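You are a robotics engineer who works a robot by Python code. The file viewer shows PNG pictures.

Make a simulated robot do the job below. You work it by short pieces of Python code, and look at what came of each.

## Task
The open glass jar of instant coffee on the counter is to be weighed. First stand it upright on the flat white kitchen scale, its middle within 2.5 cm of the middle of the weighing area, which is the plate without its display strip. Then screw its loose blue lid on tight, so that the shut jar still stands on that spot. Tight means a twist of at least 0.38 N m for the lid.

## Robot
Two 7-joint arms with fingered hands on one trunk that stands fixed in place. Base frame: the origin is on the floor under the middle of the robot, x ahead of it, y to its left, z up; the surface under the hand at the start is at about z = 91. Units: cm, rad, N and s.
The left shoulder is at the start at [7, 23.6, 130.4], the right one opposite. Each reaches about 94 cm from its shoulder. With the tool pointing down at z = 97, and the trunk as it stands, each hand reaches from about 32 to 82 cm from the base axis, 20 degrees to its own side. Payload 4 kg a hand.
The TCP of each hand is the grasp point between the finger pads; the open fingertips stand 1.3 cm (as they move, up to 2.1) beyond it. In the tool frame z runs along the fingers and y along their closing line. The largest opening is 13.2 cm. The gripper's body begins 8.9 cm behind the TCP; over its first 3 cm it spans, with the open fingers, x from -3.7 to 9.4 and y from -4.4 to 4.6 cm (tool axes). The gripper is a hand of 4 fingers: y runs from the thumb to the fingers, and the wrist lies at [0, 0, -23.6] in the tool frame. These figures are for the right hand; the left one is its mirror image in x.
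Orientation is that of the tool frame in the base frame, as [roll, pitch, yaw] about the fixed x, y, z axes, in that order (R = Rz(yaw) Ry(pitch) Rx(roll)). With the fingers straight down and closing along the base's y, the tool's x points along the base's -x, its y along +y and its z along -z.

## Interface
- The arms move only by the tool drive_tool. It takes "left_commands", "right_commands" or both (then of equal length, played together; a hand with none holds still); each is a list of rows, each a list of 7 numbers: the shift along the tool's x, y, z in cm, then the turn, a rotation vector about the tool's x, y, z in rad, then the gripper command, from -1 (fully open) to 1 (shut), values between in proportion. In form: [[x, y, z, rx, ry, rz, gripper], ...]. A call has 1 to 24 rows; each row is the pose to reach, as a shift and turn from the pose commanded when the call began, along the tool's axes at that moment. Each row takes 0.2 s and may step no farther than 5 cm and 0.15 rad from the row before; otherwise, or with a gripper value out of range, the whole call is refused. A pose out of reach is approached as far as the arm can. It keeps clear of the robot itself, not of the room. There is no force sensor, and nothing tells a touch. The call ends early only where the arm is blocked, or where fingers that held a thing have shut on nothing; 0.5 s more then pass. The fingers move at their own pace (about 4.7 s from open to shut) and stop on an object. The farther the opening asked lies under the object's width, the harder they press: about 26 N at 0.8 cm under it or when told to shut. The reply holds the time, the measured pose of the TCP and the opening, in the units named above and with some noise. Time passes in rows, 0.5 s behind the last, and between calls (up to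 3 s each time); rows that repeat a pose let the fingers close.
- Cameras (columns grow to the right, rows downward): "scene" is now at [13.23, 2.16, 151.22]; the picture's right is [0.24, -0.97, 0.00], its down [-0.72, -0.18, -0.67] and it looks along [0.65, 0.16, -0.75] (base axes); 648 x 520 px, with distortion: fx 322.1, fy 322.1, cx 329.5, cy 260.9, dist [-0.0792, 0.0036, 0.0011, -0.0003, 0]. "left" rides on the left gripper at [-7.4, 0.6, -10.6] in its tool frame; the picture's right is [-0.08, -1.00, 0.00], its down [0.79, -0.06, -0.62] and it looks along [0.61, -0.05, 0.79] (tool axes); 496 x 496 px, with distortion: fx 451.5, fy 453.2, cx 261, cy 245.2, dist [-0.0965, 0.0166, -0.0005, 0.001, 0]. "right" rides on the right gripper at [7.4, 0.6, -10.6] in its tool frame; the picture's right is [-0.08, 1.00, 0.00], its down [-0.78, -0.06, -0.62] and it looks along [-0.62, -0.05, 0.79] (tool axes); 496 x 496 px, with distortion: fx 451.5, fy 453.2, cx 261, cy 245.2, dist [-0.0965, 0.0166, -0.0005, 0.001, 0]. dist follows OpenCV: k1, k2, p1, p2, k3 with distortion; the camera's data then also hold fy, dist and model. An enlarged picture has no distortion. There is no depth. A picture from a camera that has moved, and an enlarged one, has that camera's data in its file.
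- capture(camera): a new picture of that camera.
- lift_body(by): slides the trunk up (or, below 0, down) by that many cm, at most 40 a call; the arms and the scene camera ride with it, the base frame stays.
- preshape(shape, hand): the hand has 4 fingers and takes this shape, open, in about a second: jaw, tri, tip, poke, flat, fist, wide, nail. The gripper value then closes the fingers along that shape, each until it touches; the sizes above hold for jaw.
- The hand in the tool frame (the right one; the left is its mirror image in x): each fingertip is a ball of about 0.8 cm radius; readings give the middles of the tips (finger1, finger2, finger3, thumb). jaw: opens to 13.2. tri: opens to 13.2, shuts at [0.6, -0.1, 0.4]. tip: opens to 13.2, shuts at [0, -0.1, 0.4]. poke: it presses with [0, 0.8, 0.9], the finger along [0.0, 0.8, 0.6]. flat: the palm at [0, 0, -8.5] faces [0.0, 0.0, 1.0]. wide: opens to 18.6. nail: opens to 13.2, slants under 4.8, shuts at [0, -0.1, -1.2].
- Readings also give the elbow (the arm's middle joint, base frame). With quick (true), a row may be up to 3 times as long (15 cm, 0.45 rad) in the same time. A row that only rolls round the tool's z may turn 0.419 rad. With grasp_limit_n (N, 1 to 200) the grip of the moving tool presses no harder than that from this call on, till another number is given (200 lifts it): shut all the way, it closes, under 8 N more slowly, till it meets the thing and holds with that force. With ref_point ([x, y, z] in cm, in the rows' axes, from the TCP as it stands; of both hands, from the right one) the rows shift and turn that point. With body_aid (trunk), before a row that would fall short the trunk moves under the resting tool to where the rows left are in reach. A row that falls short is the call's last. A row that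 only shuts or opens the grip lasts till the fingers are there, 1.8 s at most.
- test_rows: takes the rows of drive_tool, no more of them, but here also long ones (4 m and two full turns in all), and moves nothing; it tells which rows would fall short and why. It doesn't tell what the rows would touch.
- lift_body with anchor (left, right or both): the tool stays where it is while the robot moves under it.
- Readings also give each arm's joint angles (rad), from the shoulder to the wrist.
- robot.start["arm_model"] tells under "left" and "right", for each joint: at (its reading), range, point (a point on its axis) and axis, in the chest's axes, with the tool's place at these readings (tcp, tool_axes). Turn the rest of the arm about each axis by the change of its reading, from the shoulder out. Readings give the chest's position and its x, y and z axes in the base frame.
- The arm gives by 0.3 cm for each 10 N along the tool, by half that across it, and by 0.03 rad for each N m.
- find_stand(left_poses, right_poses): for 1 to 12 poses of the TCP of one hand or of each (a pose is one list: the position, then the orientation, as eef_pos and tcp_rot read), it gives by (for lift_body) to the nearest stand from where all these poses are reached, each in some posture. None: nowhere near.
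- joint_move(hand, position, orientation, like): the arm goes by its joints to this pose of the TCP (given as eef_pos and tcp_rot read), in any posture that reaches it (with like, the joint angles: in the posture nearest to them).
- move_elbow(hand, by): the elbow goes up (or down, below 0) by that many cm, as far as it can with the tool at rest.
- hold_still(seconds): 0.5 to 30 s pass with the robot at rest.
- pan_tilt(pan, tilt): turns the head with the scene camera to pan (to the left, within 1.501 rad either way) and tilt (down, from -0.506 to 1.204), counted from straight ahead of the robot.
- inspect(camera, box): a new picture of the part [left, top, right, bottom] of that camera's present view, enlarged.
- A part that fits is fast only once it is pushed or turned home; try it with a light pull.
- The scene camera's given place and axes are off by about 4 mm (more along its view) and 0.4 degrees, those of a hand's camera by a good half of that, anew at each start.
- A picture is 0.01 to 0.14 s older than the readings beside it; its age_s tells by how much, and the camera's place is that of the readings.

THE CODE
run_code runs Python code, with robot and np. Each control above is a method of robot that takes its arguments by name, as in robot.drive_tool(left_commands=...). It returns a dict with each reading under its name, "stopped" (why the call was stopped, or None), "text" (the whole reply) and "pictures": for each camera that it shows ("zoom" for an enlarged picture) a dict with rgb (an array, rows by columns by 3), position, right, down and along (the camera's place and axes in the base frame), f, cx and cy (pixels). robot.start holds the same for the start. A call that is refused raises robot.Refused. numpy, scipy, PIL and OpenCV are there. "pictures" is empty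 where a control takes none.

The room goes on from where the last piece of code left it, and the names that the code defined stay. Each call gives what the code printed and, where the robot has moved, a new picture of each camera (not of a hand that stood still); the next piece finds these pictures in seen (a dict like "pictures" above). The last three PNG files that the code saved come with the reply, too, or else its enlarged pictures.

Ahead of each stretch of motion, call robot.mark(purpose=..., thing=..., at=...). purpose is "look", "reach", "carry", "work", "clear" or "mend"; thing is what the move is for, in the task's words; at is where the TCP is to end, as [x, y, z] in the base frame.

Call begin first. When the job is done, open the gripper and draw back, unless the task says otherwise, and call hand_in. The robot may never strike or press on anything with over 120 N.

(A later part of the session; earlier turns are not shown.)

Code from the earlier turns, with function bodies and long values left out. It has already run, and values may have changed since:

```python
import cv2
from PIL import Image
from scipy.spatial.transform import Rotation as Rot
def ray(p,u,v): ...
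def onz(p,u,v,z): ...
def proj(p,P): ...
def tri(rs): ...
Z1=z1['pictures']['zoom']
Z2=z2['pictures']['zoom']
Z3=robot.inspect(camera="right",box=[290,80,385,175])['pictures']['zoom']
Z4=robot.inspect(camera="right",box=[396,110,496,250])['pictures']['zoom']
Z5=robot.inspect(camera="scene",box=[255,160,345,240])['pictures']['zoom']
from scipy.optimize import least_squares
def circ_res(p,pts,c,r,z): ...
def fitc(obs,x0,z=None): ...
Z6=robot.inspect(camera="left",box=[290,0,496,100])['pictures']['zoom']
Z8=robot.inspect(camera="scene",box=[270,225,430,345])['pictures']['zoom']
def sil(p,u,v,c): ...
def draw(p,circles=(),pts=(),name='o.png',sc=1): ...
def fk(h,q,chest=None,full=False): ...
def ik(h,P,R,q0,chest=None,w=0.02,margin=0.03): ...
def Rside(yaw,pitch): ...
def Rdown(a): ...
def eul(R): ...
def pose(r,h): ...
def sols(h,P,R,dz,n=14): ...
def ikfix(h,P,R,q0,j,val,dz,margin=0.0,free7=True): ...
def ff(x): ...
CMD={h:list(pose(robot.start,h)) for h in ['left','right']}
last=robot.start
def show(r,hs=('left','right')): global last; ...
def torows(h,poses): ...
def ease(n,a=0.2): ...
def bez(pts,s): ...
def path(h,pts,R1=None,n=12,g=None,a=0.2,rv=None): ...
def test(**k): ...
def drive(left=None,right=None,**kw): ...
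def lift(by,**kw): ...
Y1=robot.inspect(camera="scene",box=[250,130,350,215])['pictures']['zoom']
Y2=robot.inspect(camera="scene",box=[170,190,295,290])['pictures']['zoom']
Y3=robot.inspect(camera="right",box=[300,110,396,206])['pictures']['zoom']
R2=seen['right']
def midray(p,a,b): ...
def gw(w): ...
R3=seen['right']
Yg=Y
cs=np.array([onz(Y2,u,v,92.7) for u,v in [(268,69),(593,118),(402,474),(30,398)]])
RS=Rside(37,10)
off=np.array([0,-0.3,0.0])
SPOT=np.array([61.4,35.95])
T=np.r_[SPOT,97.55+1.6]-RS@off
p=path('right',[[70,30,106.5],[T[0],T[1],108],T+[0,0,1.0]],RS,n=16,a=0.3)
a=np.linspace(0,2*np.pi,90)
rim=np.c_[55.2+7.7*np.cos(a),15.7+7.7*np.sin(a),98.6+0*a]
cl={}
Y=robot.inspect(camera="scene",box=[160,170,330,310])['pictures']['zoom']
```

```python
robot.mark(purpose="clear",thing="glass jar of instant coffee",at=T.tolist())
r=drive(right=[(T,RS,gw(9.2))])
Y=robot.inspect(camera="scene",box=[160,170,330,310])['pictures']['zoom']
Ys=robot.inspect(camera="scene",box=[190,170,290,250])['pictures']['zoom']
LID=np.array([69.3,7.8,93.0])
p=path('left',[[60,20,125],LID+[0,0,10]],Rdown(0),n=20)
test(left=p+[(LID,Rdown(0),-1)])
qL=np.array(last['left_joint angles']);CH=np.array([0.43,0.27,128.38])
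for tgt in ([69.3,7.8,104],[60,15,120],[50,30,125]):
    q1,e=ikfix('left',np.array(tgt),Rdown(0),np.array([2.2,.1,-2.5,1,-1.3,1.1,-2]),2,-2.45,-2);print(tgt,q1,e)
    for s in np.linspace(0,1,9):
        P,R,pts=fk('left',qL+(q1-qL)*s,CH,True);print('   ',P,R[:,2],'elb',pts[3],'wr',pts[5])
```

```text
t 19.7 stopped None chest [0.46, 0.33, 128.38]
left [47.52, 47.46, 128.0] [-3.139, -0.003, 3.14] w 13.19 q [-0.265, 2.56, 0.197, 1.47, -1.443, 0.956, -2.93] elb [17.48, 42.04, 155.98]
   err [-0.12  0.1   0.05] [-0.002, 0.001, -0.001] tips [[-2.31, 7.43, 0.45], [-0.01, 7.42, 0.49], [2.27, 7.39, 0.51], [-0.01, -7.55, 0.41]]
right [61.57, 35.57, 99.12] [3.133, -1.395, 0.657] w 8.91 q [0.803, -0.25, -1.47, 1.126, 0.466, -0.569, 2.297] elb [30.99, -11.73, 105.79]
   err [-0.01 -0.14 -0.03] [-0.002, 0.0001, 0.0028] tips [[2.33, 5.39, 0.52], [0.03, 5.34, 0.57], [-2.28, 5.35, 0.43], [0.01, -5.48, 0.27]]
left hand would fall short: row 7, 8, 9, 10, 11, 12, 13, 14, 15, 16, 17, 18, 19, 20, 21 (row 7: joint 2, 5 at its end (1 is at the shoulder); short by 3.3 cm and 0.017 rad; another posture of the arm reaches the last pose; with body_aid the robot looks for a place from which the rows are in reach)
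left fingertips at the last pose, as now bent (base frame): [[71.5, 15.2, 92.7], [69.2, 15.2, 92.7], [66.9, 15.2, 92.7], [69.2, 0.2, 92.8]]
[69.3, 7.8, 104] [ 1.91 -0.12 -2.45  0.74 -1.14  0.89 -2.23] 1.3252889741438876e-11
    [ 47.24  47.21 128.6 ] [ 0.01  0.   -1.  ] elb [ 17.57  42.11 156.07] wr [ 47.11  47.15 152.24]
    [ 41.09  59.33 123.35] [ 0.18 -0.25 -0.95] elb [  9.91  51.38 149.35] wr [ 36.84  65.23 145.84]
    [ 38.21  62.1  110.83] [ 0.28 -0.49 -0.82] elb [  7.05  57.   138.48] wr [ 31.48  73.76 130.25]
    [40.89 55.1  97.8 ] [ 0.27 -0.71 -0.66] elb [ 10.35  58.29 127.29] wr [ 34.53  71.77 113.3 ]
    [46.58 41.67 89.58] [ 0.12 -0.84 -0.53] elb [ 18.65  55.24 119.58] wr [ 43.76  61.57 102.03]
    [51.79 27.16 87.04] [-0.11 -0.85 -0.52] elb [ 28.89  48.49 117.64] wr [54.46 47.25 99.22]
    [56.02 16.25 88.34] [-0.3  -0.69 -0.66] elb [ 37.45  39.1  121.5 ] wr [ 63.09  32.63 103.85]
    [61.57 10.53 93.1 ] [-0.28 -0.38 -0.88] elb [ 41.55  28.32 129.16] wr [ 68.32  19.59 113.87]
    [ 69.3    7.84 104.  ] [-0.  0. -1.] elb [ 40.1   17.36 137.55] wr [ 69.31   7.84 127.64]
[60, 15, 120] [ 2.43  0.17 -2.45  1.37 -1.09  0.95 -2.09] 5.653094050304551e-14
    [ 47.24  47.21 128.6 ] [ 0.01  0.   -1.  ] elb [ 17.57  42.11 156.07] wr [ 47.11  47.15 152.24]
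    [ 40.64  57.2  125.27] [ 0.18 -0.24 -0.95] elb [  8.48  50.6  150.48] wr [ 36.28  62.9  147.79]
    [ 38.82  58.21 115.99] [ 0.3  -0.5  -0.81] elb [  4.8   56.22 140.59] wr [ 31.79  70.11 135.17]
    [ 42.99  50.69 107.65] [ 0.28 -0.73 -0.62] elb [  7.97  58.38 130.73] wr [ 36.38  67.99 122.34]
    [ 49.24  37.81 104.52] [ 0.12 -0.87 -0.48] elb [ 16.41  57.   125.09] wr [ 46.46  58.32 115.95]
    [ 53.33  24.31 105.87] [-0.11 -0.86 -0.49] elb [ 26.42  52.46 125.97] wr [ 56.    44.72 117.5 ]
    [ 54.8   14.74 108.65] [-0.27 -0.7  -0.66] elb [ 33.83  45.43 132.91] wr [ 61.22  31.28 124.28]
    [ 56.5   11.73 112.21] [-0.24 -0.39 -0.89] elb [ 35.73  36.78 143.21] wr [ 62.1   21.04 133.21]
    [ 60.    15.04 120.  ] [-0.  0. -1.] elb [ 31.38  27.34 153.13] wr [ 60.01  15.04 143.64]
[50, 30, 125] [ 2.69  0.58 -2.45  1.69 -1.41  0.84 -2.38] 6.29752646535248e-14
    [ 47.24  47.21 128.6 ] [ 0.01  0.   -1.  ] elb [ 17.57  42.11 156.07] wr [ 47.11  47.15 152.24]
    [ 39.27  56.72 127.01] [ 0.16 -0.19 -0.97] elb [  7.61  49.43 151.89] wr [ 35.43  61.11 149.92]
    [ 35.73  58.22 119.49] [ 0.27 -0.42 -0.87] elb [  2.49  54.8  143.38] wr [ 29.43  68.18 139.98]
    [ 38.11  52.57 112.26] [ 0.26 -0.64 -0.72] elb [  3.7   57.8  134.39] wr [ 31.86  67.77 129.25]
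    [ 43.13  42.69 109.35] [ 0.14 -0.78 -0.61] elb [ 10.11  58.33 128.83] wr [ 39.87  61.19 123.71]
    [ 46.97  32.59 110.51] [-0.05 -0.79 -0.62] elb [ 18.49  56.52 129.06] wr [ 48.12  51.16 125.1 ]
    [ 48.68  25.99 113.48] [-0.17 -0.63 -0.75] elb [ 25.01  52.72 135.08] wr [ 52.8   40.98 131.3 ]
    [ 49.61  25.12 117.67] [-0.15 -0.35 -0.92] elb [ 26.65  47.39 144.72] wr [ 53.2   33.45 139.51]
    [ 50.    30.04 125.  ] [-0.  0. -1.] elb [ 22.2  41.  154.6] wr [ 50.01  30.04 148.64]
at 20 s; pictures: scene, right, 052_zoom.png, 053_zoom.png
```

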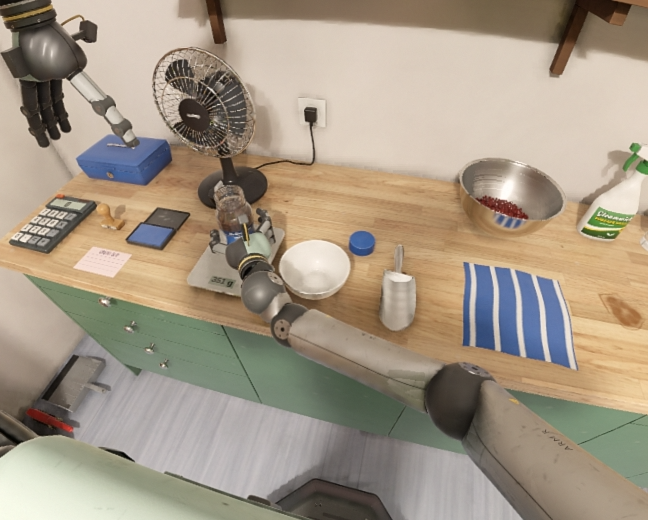

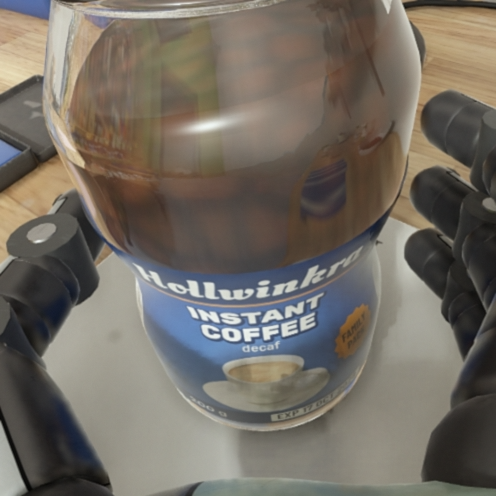

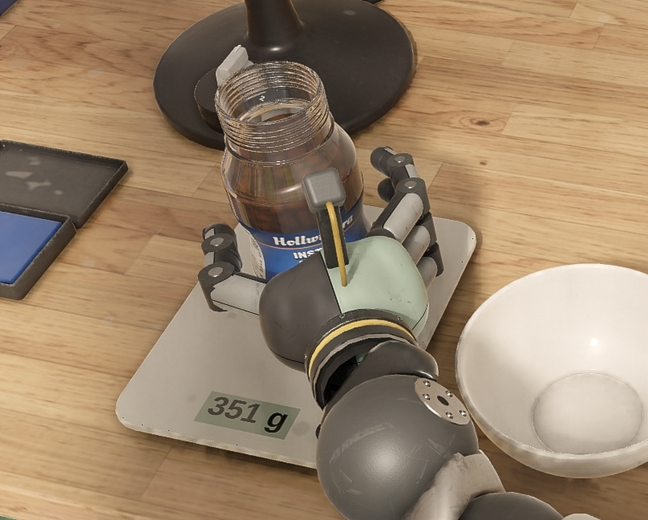

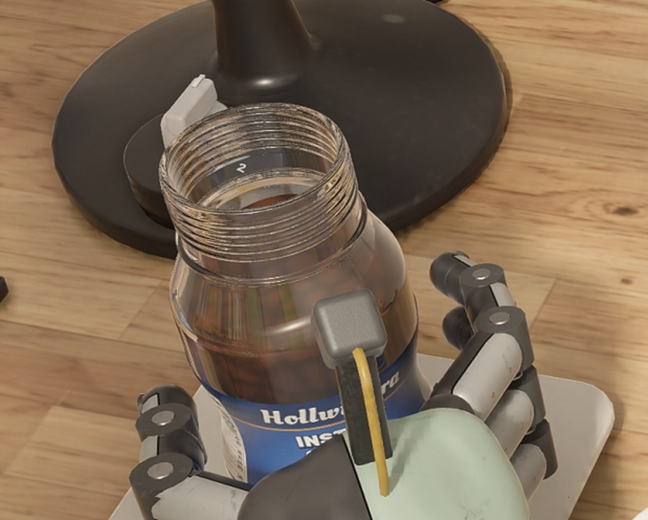

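```python
print('rim',fitc([(Ys,[(160,172),(180,130),(230,107),(280,103),(325,117),(349,150),(325,190),(255,213),(190,205)])],[61,35,3],108.8))
tgt=np.array([58,16,126.]);RL=Rdown(280)
q1,e=ikfix('left',tgt,RL,np.array([2.4,.1,-2.45,1.3,-1.2,1.1,2.7]),2,-2.45,-2);print(q1,e)
robot.mark(purpose="reach",thing="blue lid",at=LID.tolist())
try:
    r=robot.joint_move(hand='left',position=tgt.tolist(),orientation=[float(v) for v in eul(RL)],like=q1.tolist())
    CMD['left']=[tgt.copy(),RL.copy()];show(r);print(r['text'][-300:])
except robot.Refused as ex: print('refused',ex)
```

```text
rim (array([61.5 , 35.79,  3.06]), np.float64(0.13531109748235615))
[ 2.53  0.16 -2.45  1.34 -1.23  1.05  2.67] 2.091138169805556e-13
t 27.1 stopped None chest [0.48, 0.21, 128.48]
left [58.19, 16.12, 125.88] [-3.141, 0.0, 1.745] w 13.2 q [2.538, 0.162, -2.447, 1.351, -1.229, 1.051, 2.674] elb [28.8, 27.26, 155.48]
   err [ 0.19  0.12 -0.12] [-0.0001, 0.0006, -0.0003] tips [[-2.31, 7.43, 0.45], [-0.01, 7.42, 0.49], [2.27, 7.39, 0.51], [-0.01, -7.55, 0.41]]
right [61.57, 35.57, 99.14] [3.133, -1.395, 0.657] w 8.94 q [0.812, -0.251, -1.484, 1.121, 0.468, -0.574, 2.313] elb [31.26, -11.92, 105.93]
   err [-0.01 -0.14 -0.01] [-0.002, 0.0001, 0.0028] tips [[2.33, 5.39, 0.52], [0.02, 5.27, 0.6], [-2.28, 5.35, 0.43], [0.01, -5.58, 0.33]]
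]
right_joint angles: [0.812, -0.251, -1.484, 1.121, 0.468, -0.574, 2.313]
right_elbow: [31.26, -11.92, 105.93]
trunk travel left (down, up): [-76.3, 17.7]
chest position: [0.48, 0.21, 128.48]
chest axes: [[1.0, 0.0, -0.0036], [0.0, 1.0, -0.0012], [0.0036, 0.0012, 1.0]]
head pan, tilt: [0.241, 0.84]
at 27 s; pictures: scene, left
```

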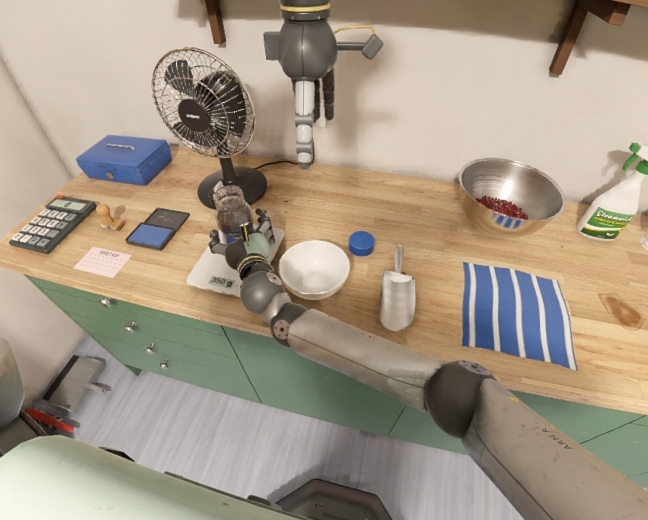

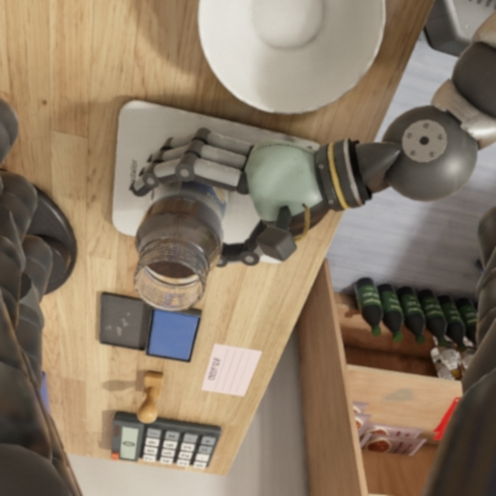

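```python
L1=seen['left']
La=robot.inspect(camera="left",box=[115,200,235,320])['pictures']['zoom']
Lb=robot.inspect(camera="left",box=[95,80,345,330])['pictures']['zoom']
p=path('left',[[68,9,112],LID+[0,0,6]],RL,n=12,g=gw(9.2),a=0.3)
t=robot.test_rows(left_commands=torows('left',p+[(LID+[0,0,3],RL,-.4),(LID,RL,-.4)]))['text'];print(t)
if t.startswith('every'):
    r=drive(left=p)
    Y=robot.inspect(camera="scene",box=[310,180,420,270])['pictures']['zoom']
```

```text
every row is in reach
left fingertips at the last pose, as now bent (base frame): [[77.0, 6.8, 92.5], [76.6, 9.1, 92.5], [76.2, 11.3, 92.5], [61.8, 6.5, 92.6]]
t 30.8 stopped None chest [0.6, 0.15, 128.6]
left [69.32, 7.84, 99.0] [-3.141, 0.001, 1.745] w 9.19 q [1.806, -0.086, -2.311, 0.726, -1.201, 0.712, 2.604] elb [41.2, 18.33, 134.48]
   err [0.02 0.04 0.  ] [-0.0011, 0.0004, -0.0003] tips [[-2.3, 5.42, 0.61], [0.02, 5.38, 0.65], [2.23, 5.38, 0.6], [0.13, -5.61, 0.37]]
right [61.56, 35.56, 99.15] [3.133, -1.395, 0.657] w 8.94 q [0.812, -0.251, -1.485, 1.122, 0.469, -0.574, 2.313] elb [31.26, -11.92, 105.93]
   err [-0.02 -0.15  0.  ] [-0.002, 0.0001, 0.0028] tips [[2.33, 5.39, 0.52], [0.02, 5.27, 0.6], [-2.28, 5.35, 0.43], [0.01, -5.58, 0.33]]
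at 31 s; pictures: scene, left, 058_zoom.png, 059_zoom.png, 062_zoom.png
```

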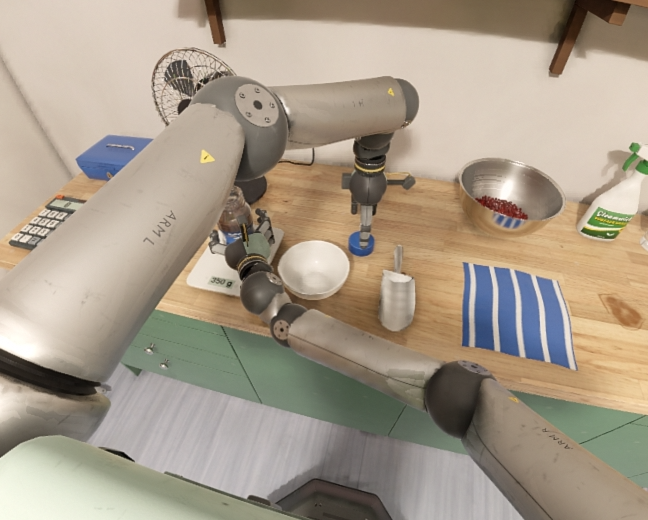

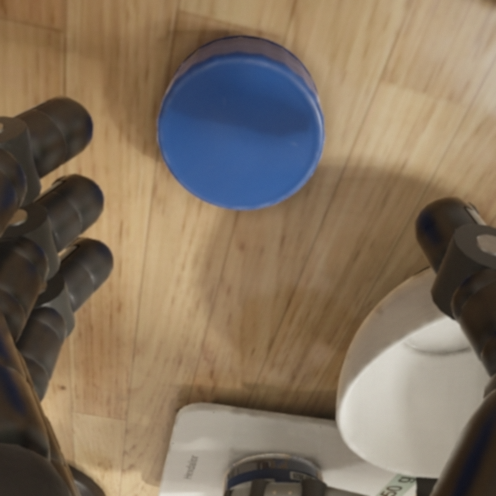

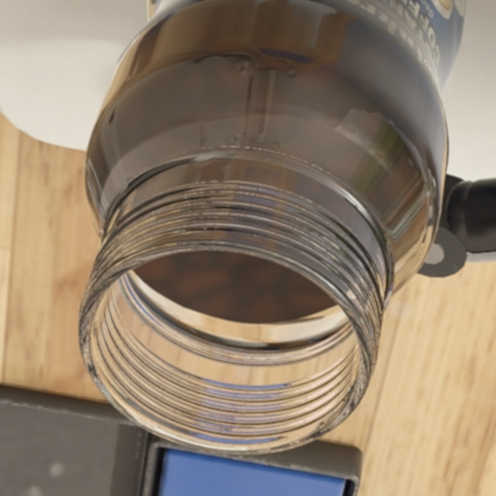

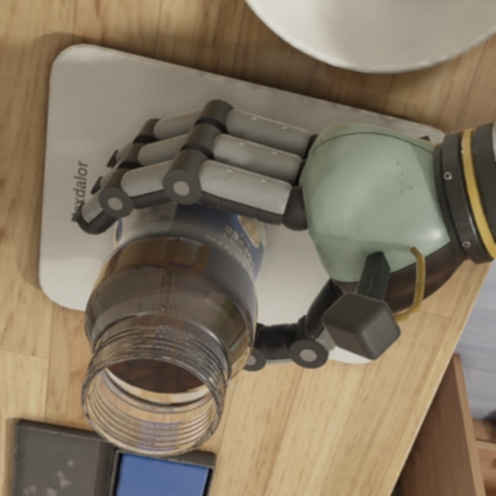

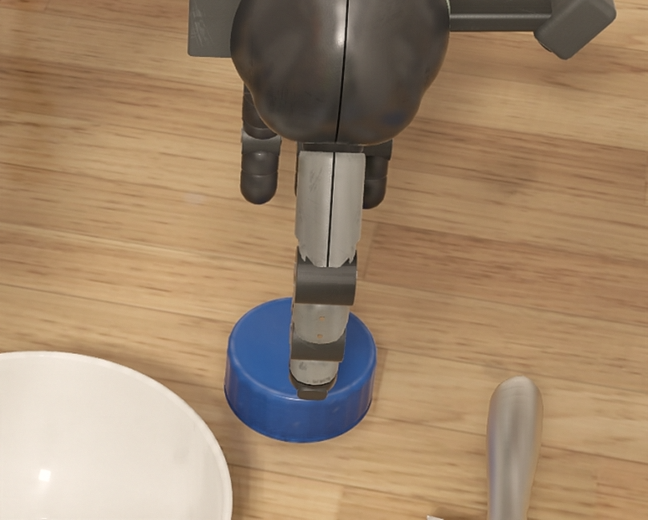

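```python
L2=seen['left'];Yl=Y
def bluecont(p,seed):
    im=p['rgb'].astype(float);m=((im[...,2]-im[...,0])>-8).astype(np.uint8)
    m=cv2.morphologyEx(m,cv2.MORPH_OPEN,np.ones((3,3),np.uint8))
    n,lab=cv2.connectedComponents(m);m=(lab==lab[seed[1],seed[0]]).astype(np.uint8)
    c=max(cv2.findContours(m,cv2.RETR_EXTERNAL,cv2.CHAIN_APPROX_NONE)[0],key=len)[:,0,:];return c
def support(c,angs):
    D=np.c_[np.cos(angs),np.sin(angs)];return (c@D.T).max(0)
ANG=np.linspace(0,2*np.pi,24,endpoint=False)
lidobs=[(k,p,support(bluecont(p,s),ANG)+.3) for k,p,s in [('s',Z1,(481,393)),('s',Z8,(368,100)),('r',Z3,(250,259)),('r',Y3,(250,270)),('l',L2,(240,140))]]
aa=np.linspace(0,2*np.pi,120,endpoint=False)
def ring(c,r,z): return np.c_[c[0]+r*np.cos(aa),c[1]+r*np.sin(aa),z+0*aa]
def lidpts(c,r,z0,h): return np.r_[ring(c,r+.06,z0),ring(c,r,z0+h-.25),ring(c,r-.07,z0+h-.07),ring(c,r-.25,z0+h)]
def corr(p,e):
    M=np.c_[p['right'],p['down'],p['along']];q=dict(p);q['position']=p['position']+M@e[:3]
    M=M@Rot.from_rotvec(e[3:]).as_matrix();q['right'],q['down'],q['along']=M.T;return q
PT={'200g':[('s',Z5,364,446),('r',Z4,324,130),('s',Y1,352,459),('r',R2,238,251),('r',R3,214,396)],
'decaf':[('s',Y1,383,367),('r',R2,269.5,197.5),('r',Z4,332,236),('r',R3,267,338)],
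'spot':[('s',Z1,401,279),('r',Z4,34,323),('r',R2,457,307)],
'hex':[('s',Y2,411,117),('s',Z2,394,143),('r',R2,80,171),('l',Lb,80,191),('l',L2,191,467)],
'T':[('s',Z2,358.5,409),('l',Z6,360,27),('s',Y2,363,410)],
'dFL':[('s',Z2,187,394),('l',Z6,145,42),('s',Y2,161,394)],
'dFR':[('s',Z2,301,419),('l',Z6,291,54),('s',Y2,295,421)]}
rimobs=[('s',Ys,[(160,172),(180,130),(230,107),(280,103),(325,117),(349,150),(325,190),(255,213),(190,205)]),('l',La,[(80,335),(95,385),(140,428),(200,450),(250,454),(310,441),(355,405),(371,360)])]
names=list(PT)
def ba(x):
    E={'s':x[0:6],'r':x[6:12],'l':x[12:18]};out=[]
    out+=list(x[0:6]/np.array([.3,.3,.5,.006,.006,.006]))
    for k in 'rl': out+=list(E[k]/np.array([.17,.17,.3,.0035,.0035,.0035]))
    lid=x[18:23];rm=x[23:27];X=x[27:].reshape(-1,3)
    for nm,P in zip(names,X):
        for k,p,u,v in PT[nm]:
            q=corr(p,E[k]);s=np.linalg.norm(P-q['position'])/p['f'];out+=list((proj(q,P)[0]-[u,v])*s/.12)
    for k,p,sp in lidobs:
        q=corr(p,E[k]);s=np.linalg.norm(np.r_[lid[:2],93]-q['position'])/p['f']
        d=(support(proj(q,lidpts(lid[:2],*lid[2:])),ANG)-sp)*s
        A=np.c_[np.cos(ANG),np.sin(ANG)];t=np.linalg.lstsq(A,d,rcond=None)[0]
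        out+=list(t/.1)+list((d-A@t)/.06)
    for k,p,pts in rimobs: out+=list(np.array(circ_res(corr(p,E[k]),pts,rm[:2],rm[2],rm[3]))/.2)
    out+=[(X[2,2]-lid[3])/.05,(X[3,2]-X[5,2])/.05,(X[3,2]-X[6,2])/.05,(X[3,2]-lid[3]-1.62)/.12]
    return np.array(out)
x0=np.r_[np.zeros(18),69.3,7.8,3.1,91.3,3.2,61.5,35.8,3,108.8,np.concatenate([tri([ray(p,u,v) for k,p,u,v in PT[n]])[0] for n in names])]
s=least_squares(ba,x0,x_scale='jac');x=s.x
np.set_printoptions(precision=3,suppress=True)
print(s.cost,len(s.fun));print(x[:18].reshape(3,6));print('lid',x[18:23],'rim',x[23:27]);print(dict(zip(names,x[27:].reshape(-1,3))))
E={'s':x[0:6],'r':x[6:12],'l':x[12:18]};lidfit=x[18:23].copy();rimfit=x[23:27].copy()
P,R=pose(last,'left')
draw(corr(L2,E['l']),[(*x[18:20],x[21],x[20]+.06),(*x[18:20],x[21]+x[22]-.2,x[20])],[P+R@np.array(t) for t in last['left_fingertips']],'a.png',2)
draw(corr(La,E['l']),[(*x[23:25],x[26],x[25])],name='b.png')
```

```text
40.242231605229534 221
[[-0.067 -0.142  0.405 -0.003 -0.002 -0.001]
 [-0.018  0.065 -0.16  -0.003 -0.     0.002]
 [-0.046 -0.223  0.172  0.002 -0.001  0.   ]]
lid [70.04   8.047  3.177 90.966  2.651] rim [ 61.368  35.878   3.034 108.699]
{'200g': array([73.406, 23.582, 92.655]), 'decaf': array([75.15 , 22.687, 96.306]), 'spot': array([81.446, 15.145, 90.969]), 'hex': array([67.907, 36.104, 92.65 ]), 'T': array([50.219, 30.526, 92.74 ]), 'dFL': array([49.061, 39.016, 92.651]), 'dFR': array([49.063, 32.997, 92.652])}
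at 31 s; pictures: a.png, b.png
```

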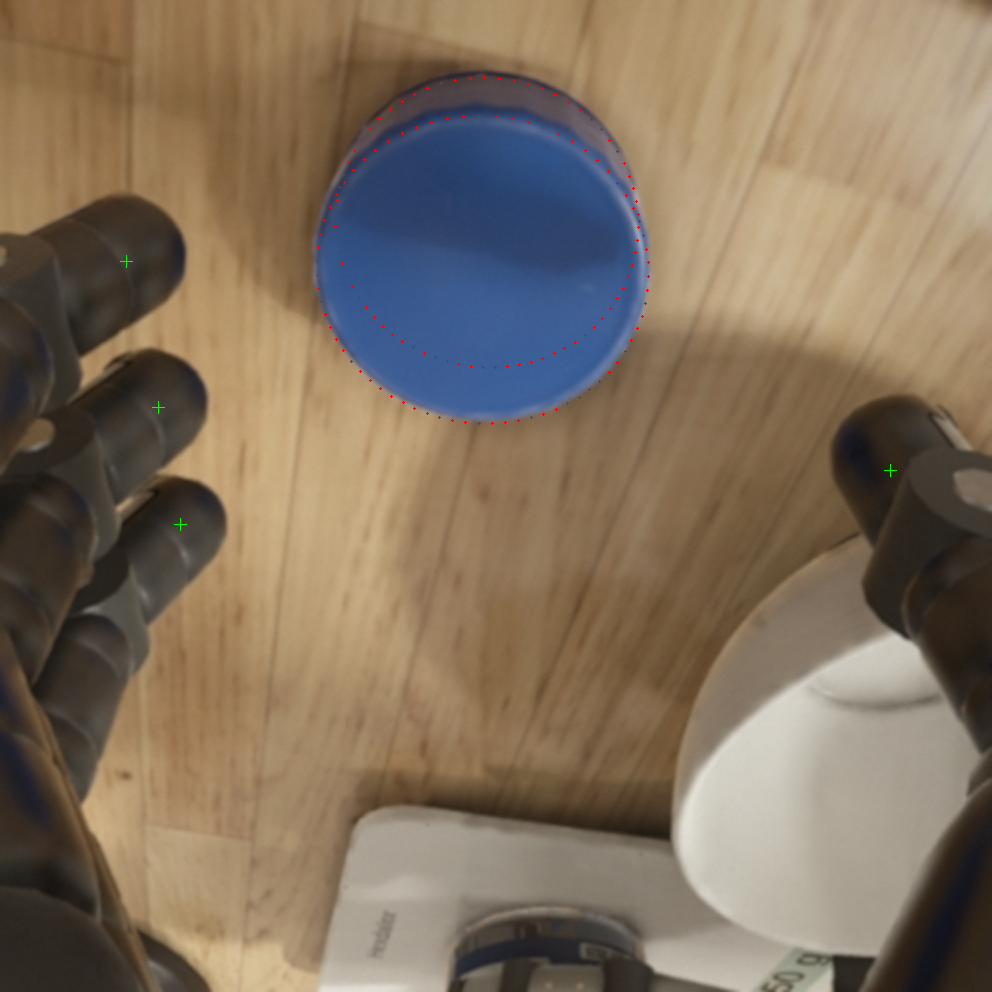

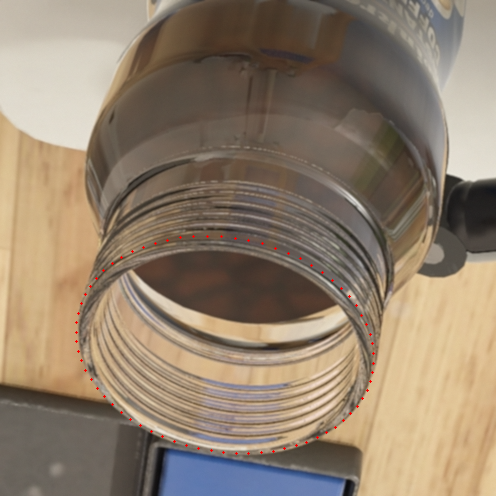

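```python
np.set_printoptions(precision=2,suppress=True)
LID=np.array([70.04,8.02,93.1])+0.12*RL[:,1]
robot.mark(purpose="reach",thing="blue lid",at=LID.tolist())
r=drive(left=path('left',[LID+[0,0,3.5],LID],RL,n=6,g=gw(8.6),a=0.3))
def fitlid(p,seed,z0,c0,r=3.17,h=2.68,k='l',angs=None):
    q=corr(p,E[k]);A=ANG if angs is None else angs;sp=support(bluecont(p,seed),A)+.3
    s=least_squares(lambda x:support(proj(q,lidpts(x[:2],r,z0,h)),A)-sp,c0);return s.x,s.fun
print(fitlid(robot.capture(camera='left')['pictures']['left'],(250,220),90.97,[70,8]))
Y=robot.inspect(camera="scene",box=[310,190,420,280])['pictures']['zoom']
```

```text
t 32.4 stopped None chest [0.6, 0.14, 128.6]
left [70.27, 7.99, 93.18] [-3.139, 0.001, 1.745] w 8.6 q [1.667, -0.15, -2.403, 0.56, -1.124, 0.747, 2.59] elb [41.17, 16.25, 129.74]
   err [ 0.11 -0.05  0.08] [-0.0014, 0.0024, -0.0003] tips [[-2.35, 5.14, 0.51], [0.03, 5.08, 0.47], [2.32, 5.06, 0.54], [0.09, -5.31, 0.41]]
right [61.55, 35.56, 99.16] [3.133, -1.395, 0.657] w 8.94 q [0.812, -0.251, -1.485, 1.122, 0.471, -0.574, 2.313] elb [31.26, -11.92, 105.93]
   err [-0.03 -0.15  0.01] [-0.002, 0.0001, 0.0028] tips [[2.33, 5.39, 0.52], [0.02, 5.27, 0.6], [-2.28, 5.35, 0.43], [0.01, -5.58, 0.33]]
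(array([70.1 ,  8.08]), array([-0.89, -0.32, -1.15, -0.62, -0.96, -0.91, -0.14, -1.03, -0.89,
       -0.85, -1.77, -2.78, -2.69, -3.5 ,  6.97,  1.45, -1.87, -1.61,
       -0.61, -0.81, -0.81, -0.87,  0.12, -1.99]))
at 32 s; pictures: scene, left, 066_zoom.png
```

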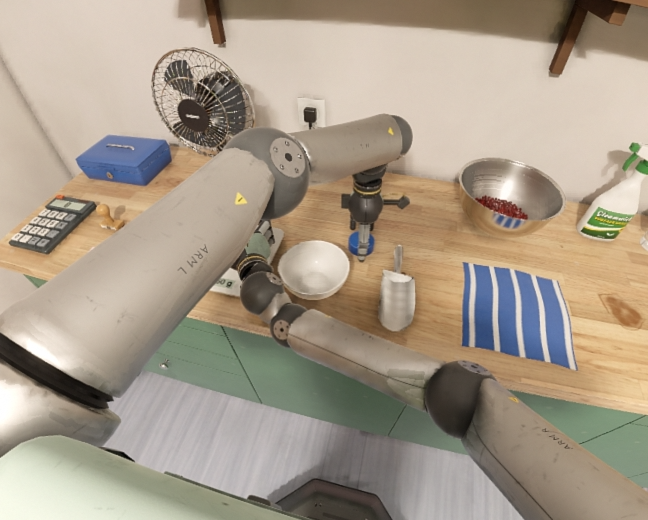

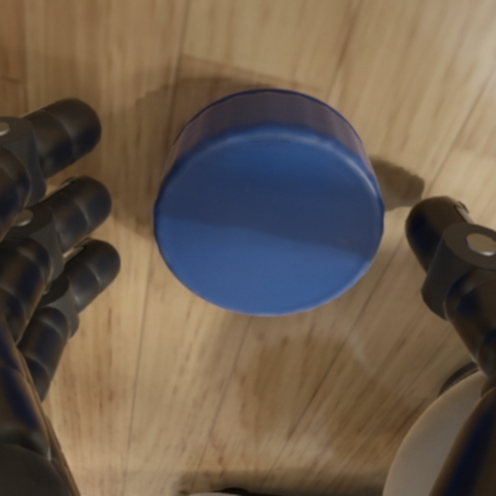

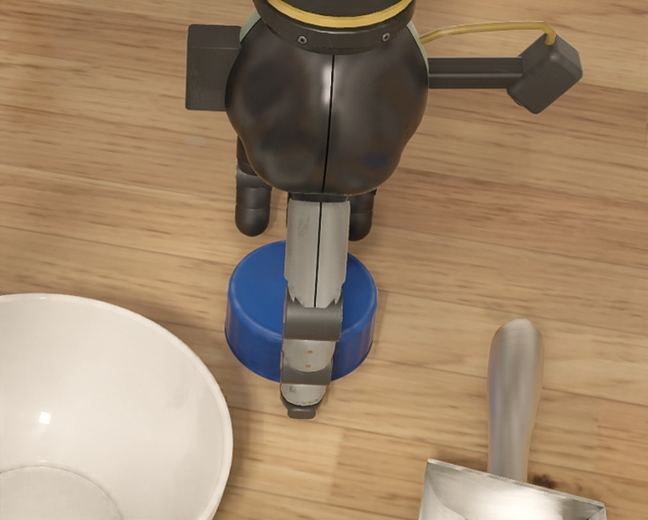

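```python
L3=seen['left']
r=drive(left=[(LID,RL,1.0)])
Y=robot.inspect(camera="scene",box=[310,190,420,280])['pictures']['zoom']
```

```text
t 35.0 stopped None chest [0.61, 0.13, 128.6]
left [70.28, 7.99, 93.18] [-3.139, 0.001, 1.745] w 5.32 q [1.669, -0.15, -2.402, 0.56, -1.124, 0.747, 2.59] elb [41.17, 16.25, 129.74]
   err [ 0.12 -0.05  0.08] [-0.0014, 0.0024, -0.0003] tips [[-2.3, 2.71, 0.57], [0.01, 3.38, 0.45], [2.31, 2.67, 0.51], [0.05, -4.19, 0.24]]
right [61.57, 35.55, 99.15] [3.134, -1.395, 0.655] w 8.94 q [0.812, -0.251, -1.485, 1.122, 0.469, -0.574, 2.313] elb [31.26, -11.92, 105.93]
   err [-0.01 -0.16  0.  ] [-0.0018, 0.0002, 0.0018] tips [[2.33, 5.39, 0.52], [0.02, 5.27, 0.6], [-2.28, 5.35, 0.43], [0.01, -5.58, 0.33]]
at 35 s; pictures: scene, left, 069_zoom.png
```

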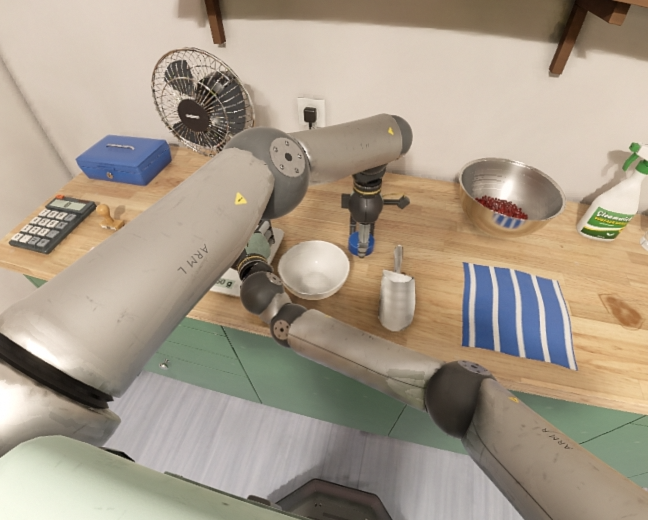

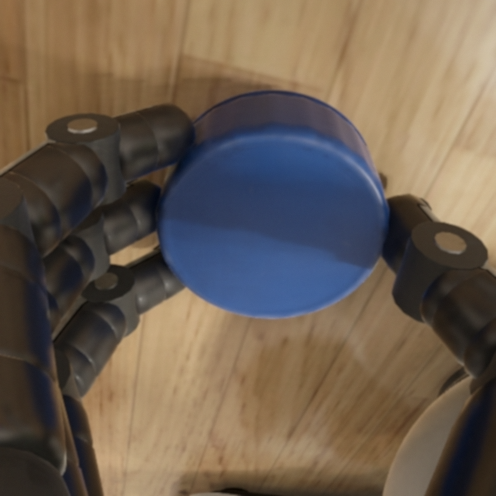

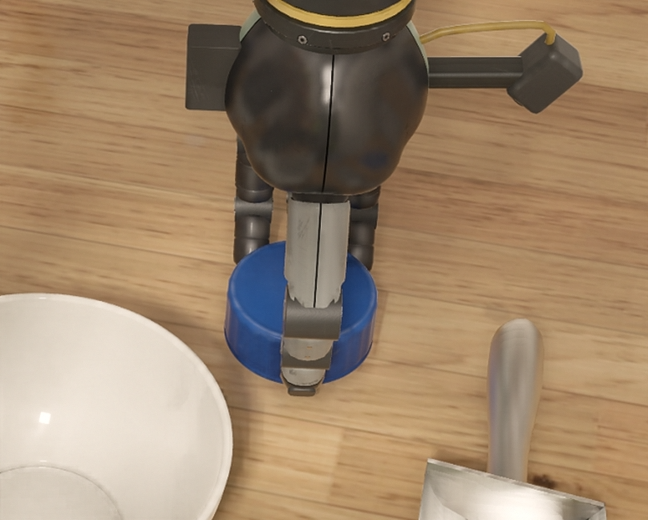

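```python
L4=seen['left']
loff=np.array([0,-0.38,0]);YAW=305.
AX=np.array([61.4,35.85])
def lpose(yaw,z): 
    R=Rdown(yaw);return np.r_[AX,z]-R@loff,R
P1,R1=lpose(YAW,112.9)
pl=path('left',[[69.5,8,112],[66,16,122],[P1[0]+1,P1[1]-1,121],P1],R1,n=20,g=1.0,a=0.3)
pr=[(T,RS,gw(9.2) if i<11 else 1.0) for i in range(20)]
print(np.array([p[0] for p in pl]))
t=robot.test_rows(left_commands=torows('left',pl+[(*lpose(YAW,109),1)]))['text'];print(t)
if t.startswith('every'):
    robot.mark(purpose="carry",thing="blue lid",at=lpose(YAW,109)[0].tolist())
    r=drive(left=pl,right=pr)
    Y=robot.inspect(camera="scene",box=[170,140,290,240])['pictures']['zoom']
```

```text
[[ 70.15   8.04  93.39]
 [ 70.11   8.05  94.24]
 [ 70.05   8.09  95.67]
 [ 69.93   8.23  97.67]
 [ 69.73   8.53 100.22]
 [ 69.41   9.15 103.29]
 [ 68.97  10.18 106.53]
 [ 68.42  11.64 109.59]
 [ 67.77  13.58 112.34]
 [ 67.04  15.98 114.68]
 [ 66.25  18.77 116.51]
 [ 65.43  21.86 117.75]
 [ 64.61  25.13 118.39]
 [ 63.8   28.46 118.37]
 [ 63.08  31.45 117.7 ]
 [ 62.52  33.68 116.57]
 [ 62.12  35.1  115.22]
 [ 61.87  35.79 114.  ]
 [ 61.75  36.02 113.18]
 [ 61.71  36.07 112.9 ]]
every row is in reach
left fingertips at the last pose, as now bent (base frame): [[65.2, 35.7, 108.5], [64.5, 38.0, 108.5], [62.6, 39.5, 108.5], [58.3, 33.7, 108.7]]
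t 40.1 stopped None chest [0.46, 0.11, 128.41]
left [61.76, 36.12, 113.0] [3.139, 0.002, 2.178] w 5.26 q [2.257, 0.574, -2.393, 1.278, -1.353, 0.646, 2.717] elb [32.07, 40.52, 145.76]
   err [0.05 0.05 0.1 ] [-0.0002, -0.0033, -0.0037] tips [[-2.33, 2.63, 0.4], [0.01, 3.38, 0.45], [2.31, 2.67, 0.51], [0.05, -4.19, 0.24]]
right [61.57, 35.59, 99.13] [3.131, -1.395, 0.659] w 6.31 q [0.812, -0.248, -1.484, 1.124, 0.469, -0.574, 2.313] elb [31.39, -12.06, 105.97]
   err [-0.01 -0.12 -0.02] [-0.0022, -0.0001, 0.0028] tips [[2.38, 3.85, 0.49], [-0.02, 3.56, 0.52], [-2.32, 4.13, 0.47], [0.0, -4.29, 0.29]]
at 40 s; pictures: scene, right, left, 073_zoom.png
```

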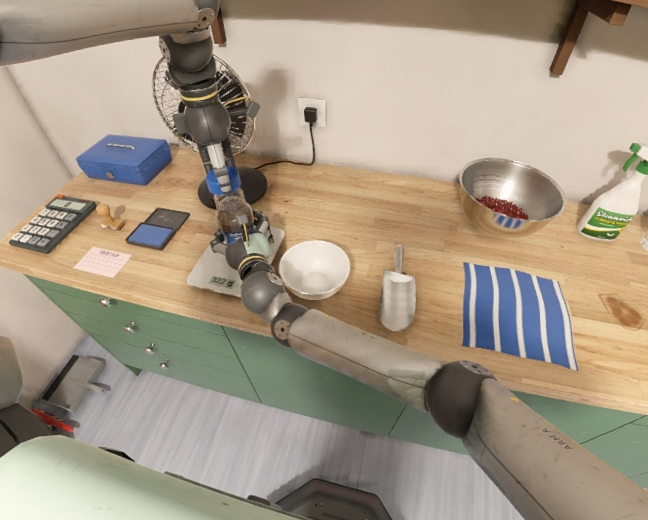

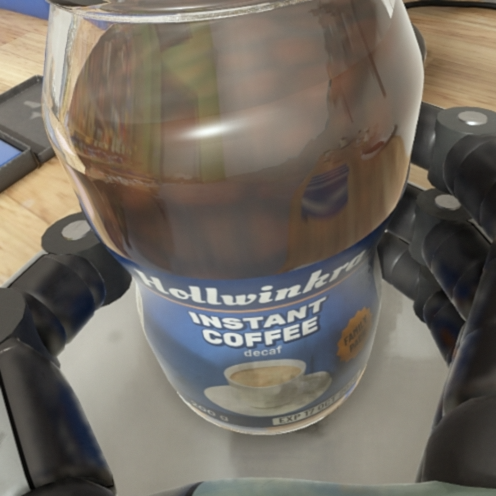

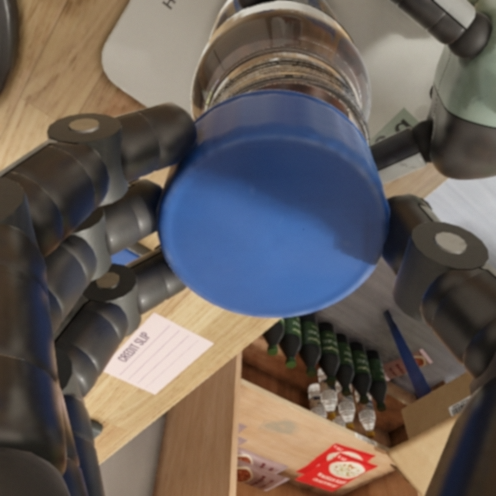

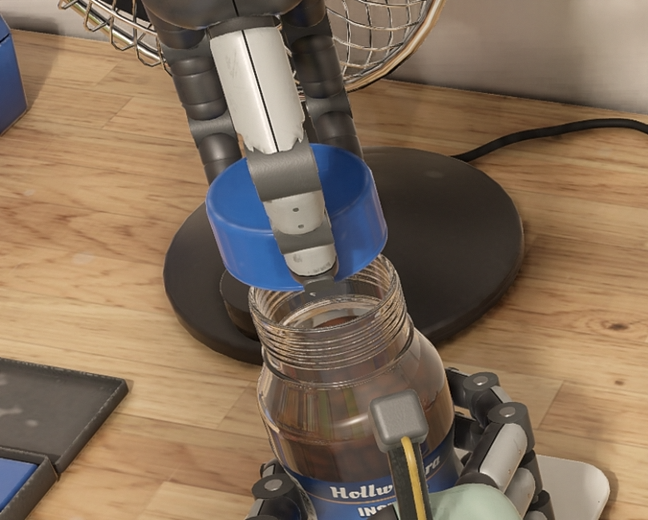

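```python
L5=seen['left'];Ya=Y
Lz=robot.inspect(camera="left",box=[170,0,390,220])['pictures']['zoom']
P,R=pose(last,'left');lc=P+R@np.array([0,-.38,2.2]);print(lc)
cs=[(*lc,3.23),(lc[0],lc[1],lc[2]+2.5,3.17),(*AX,108.7,2.98),(*AX,105.8,3.1),(*AX,102.9,3.95)]
draw(corr(Ya,E['s']),cs,name='a.png',sc=2);draw(corr(Lz,E['l']),cs,name='b.png',sc=2)
```

```text
[ 61.46  35.9  110.8 ]
at 40 s; pictures: a.png, b.png
```

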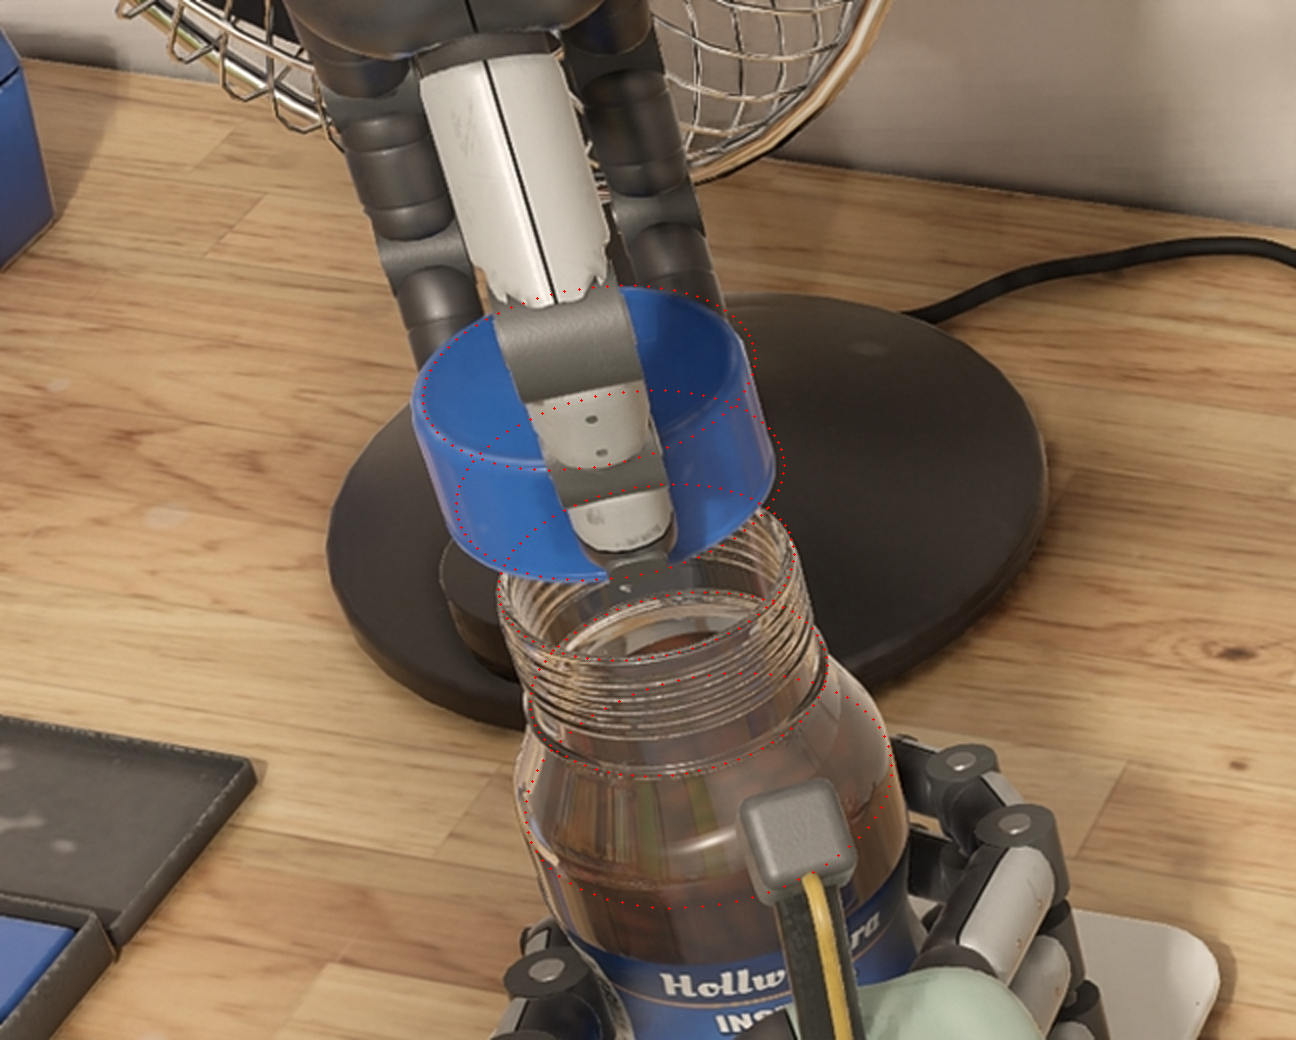

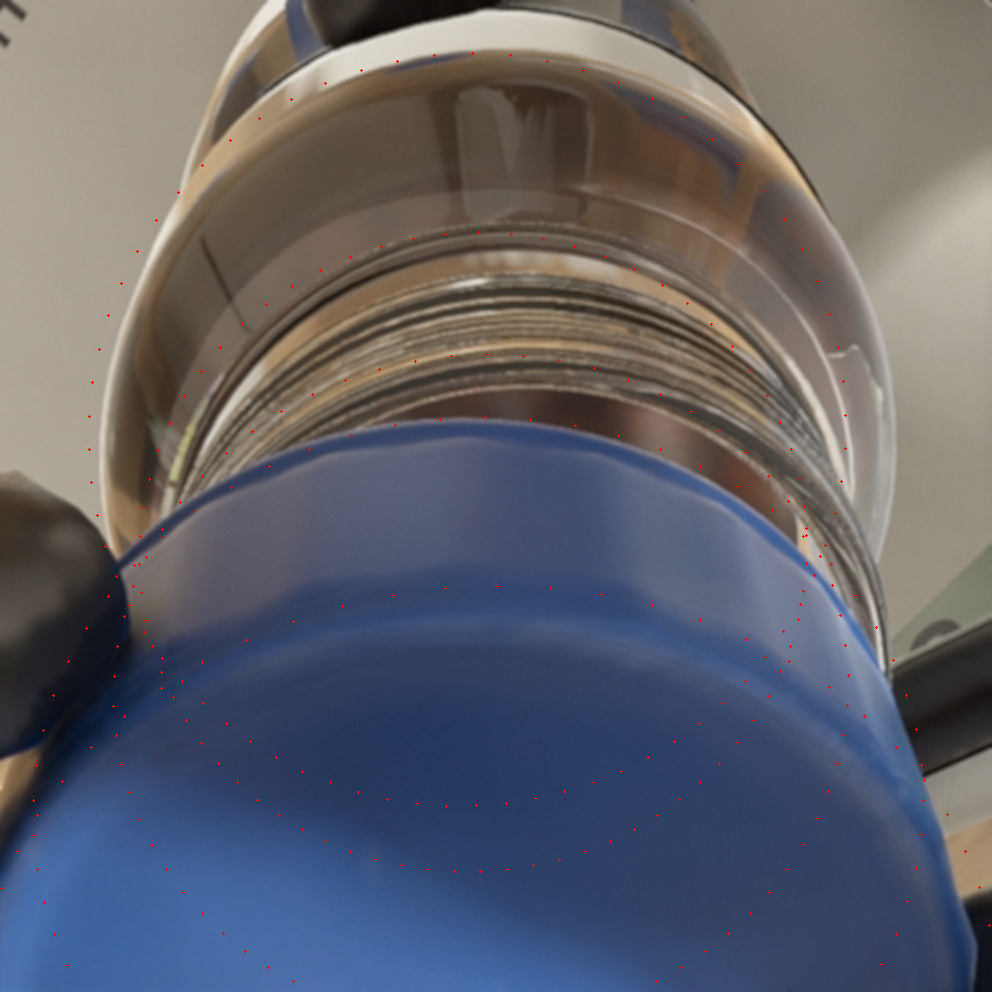

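```python
AX=np.array([61.16,35.56])
P1,R1=lpose(YAW,110.3)
r=drive(left=path('left',[P1+[0,0,2.2],P1+[0,0,1.5],P1],R1,n=6,a=0.3))
Y=robot.inspect(camera="scene",box=[150,160,320,300])['pictures']['zoom']
```

```text
t 41.6 stopped None chest [0.36, 0.09, 128.39]
left [61.56, 35.88, 110.82] [-3.137, 0.006, 2.175] w 5.27 q [2.22, 0.597, -2.37, 1.306, -1.328, 0.611, 2.747] elb [32.07, 41.17, 144.79]
   err [0.09 0.1  0.52] [-0.0075, 0.0003, -0.0067] tips [[-2.33, 2.63, 0.4], [0.01, 3.38, 0.45], [2.31, 2.67, 0.51], [-0.04, -4.12, 0.25]]
right [61.55, 35.56, 99.14] [3.131, -1.397, 0.659] w 6.31 q [0.812, -0.251, -1.484, 1.119, 0.469, -0.571, 2.314] elb [30.87, -11.82, 106.04]
   err [-0.03 -0.15 -0.01] [-0.001, -0.0017, 0.0028] tips [[2.38, 3.85, 0.49], [-0.02, 3.56, 0.52], [-2.32, 4.13, 0.47], [0.0, -4.29, 0.29]]
at 42 s; pictures: scene, left, 077_zoom.png
```

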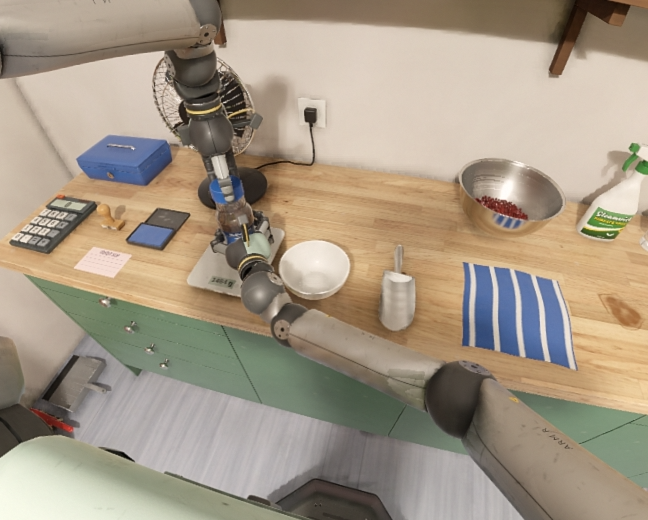

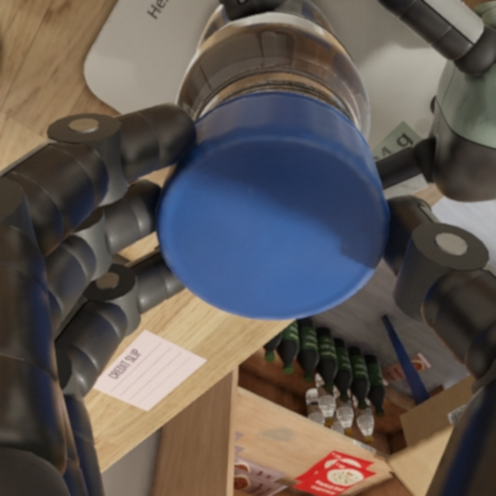

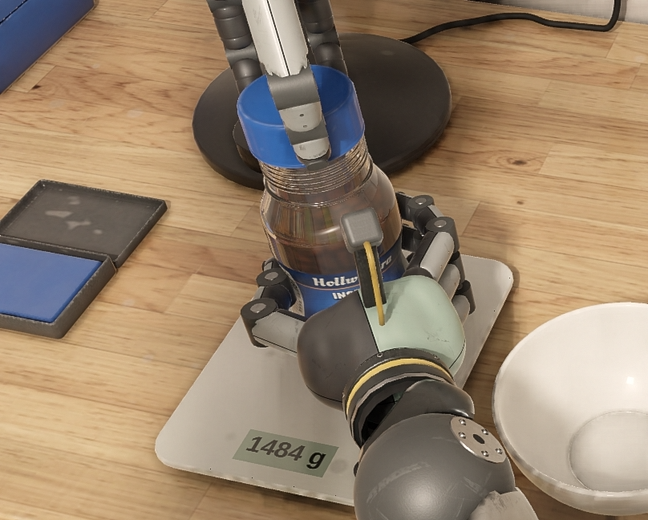

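```python
L6=seen['left']
Lz2=robot.inspect(camera="left",box=[165,0,395,230])['pictures']['zoom']
Yb=robot.inspect(camera="scene",box=[190,165,270,229])['pictures']['zoom']
Image.fromarray(cv2.resize(Yb['rgb'],None,fx=2,fy=2,interpolation=cv2.INTER_CUBIC)).save('a.png')
Image.fromarray(cv2.resize(Lz2['rgb'],None,fx=2,fy=2,interpolation=cv2.INTER_CUBIC)).save('b.png')
Image.fromarray(robot.capture(camera='right')['pictures']['right']['rgb']).save('c.png')
```

```text
at 42 s; pictures: a.png, b.png, c.png
```

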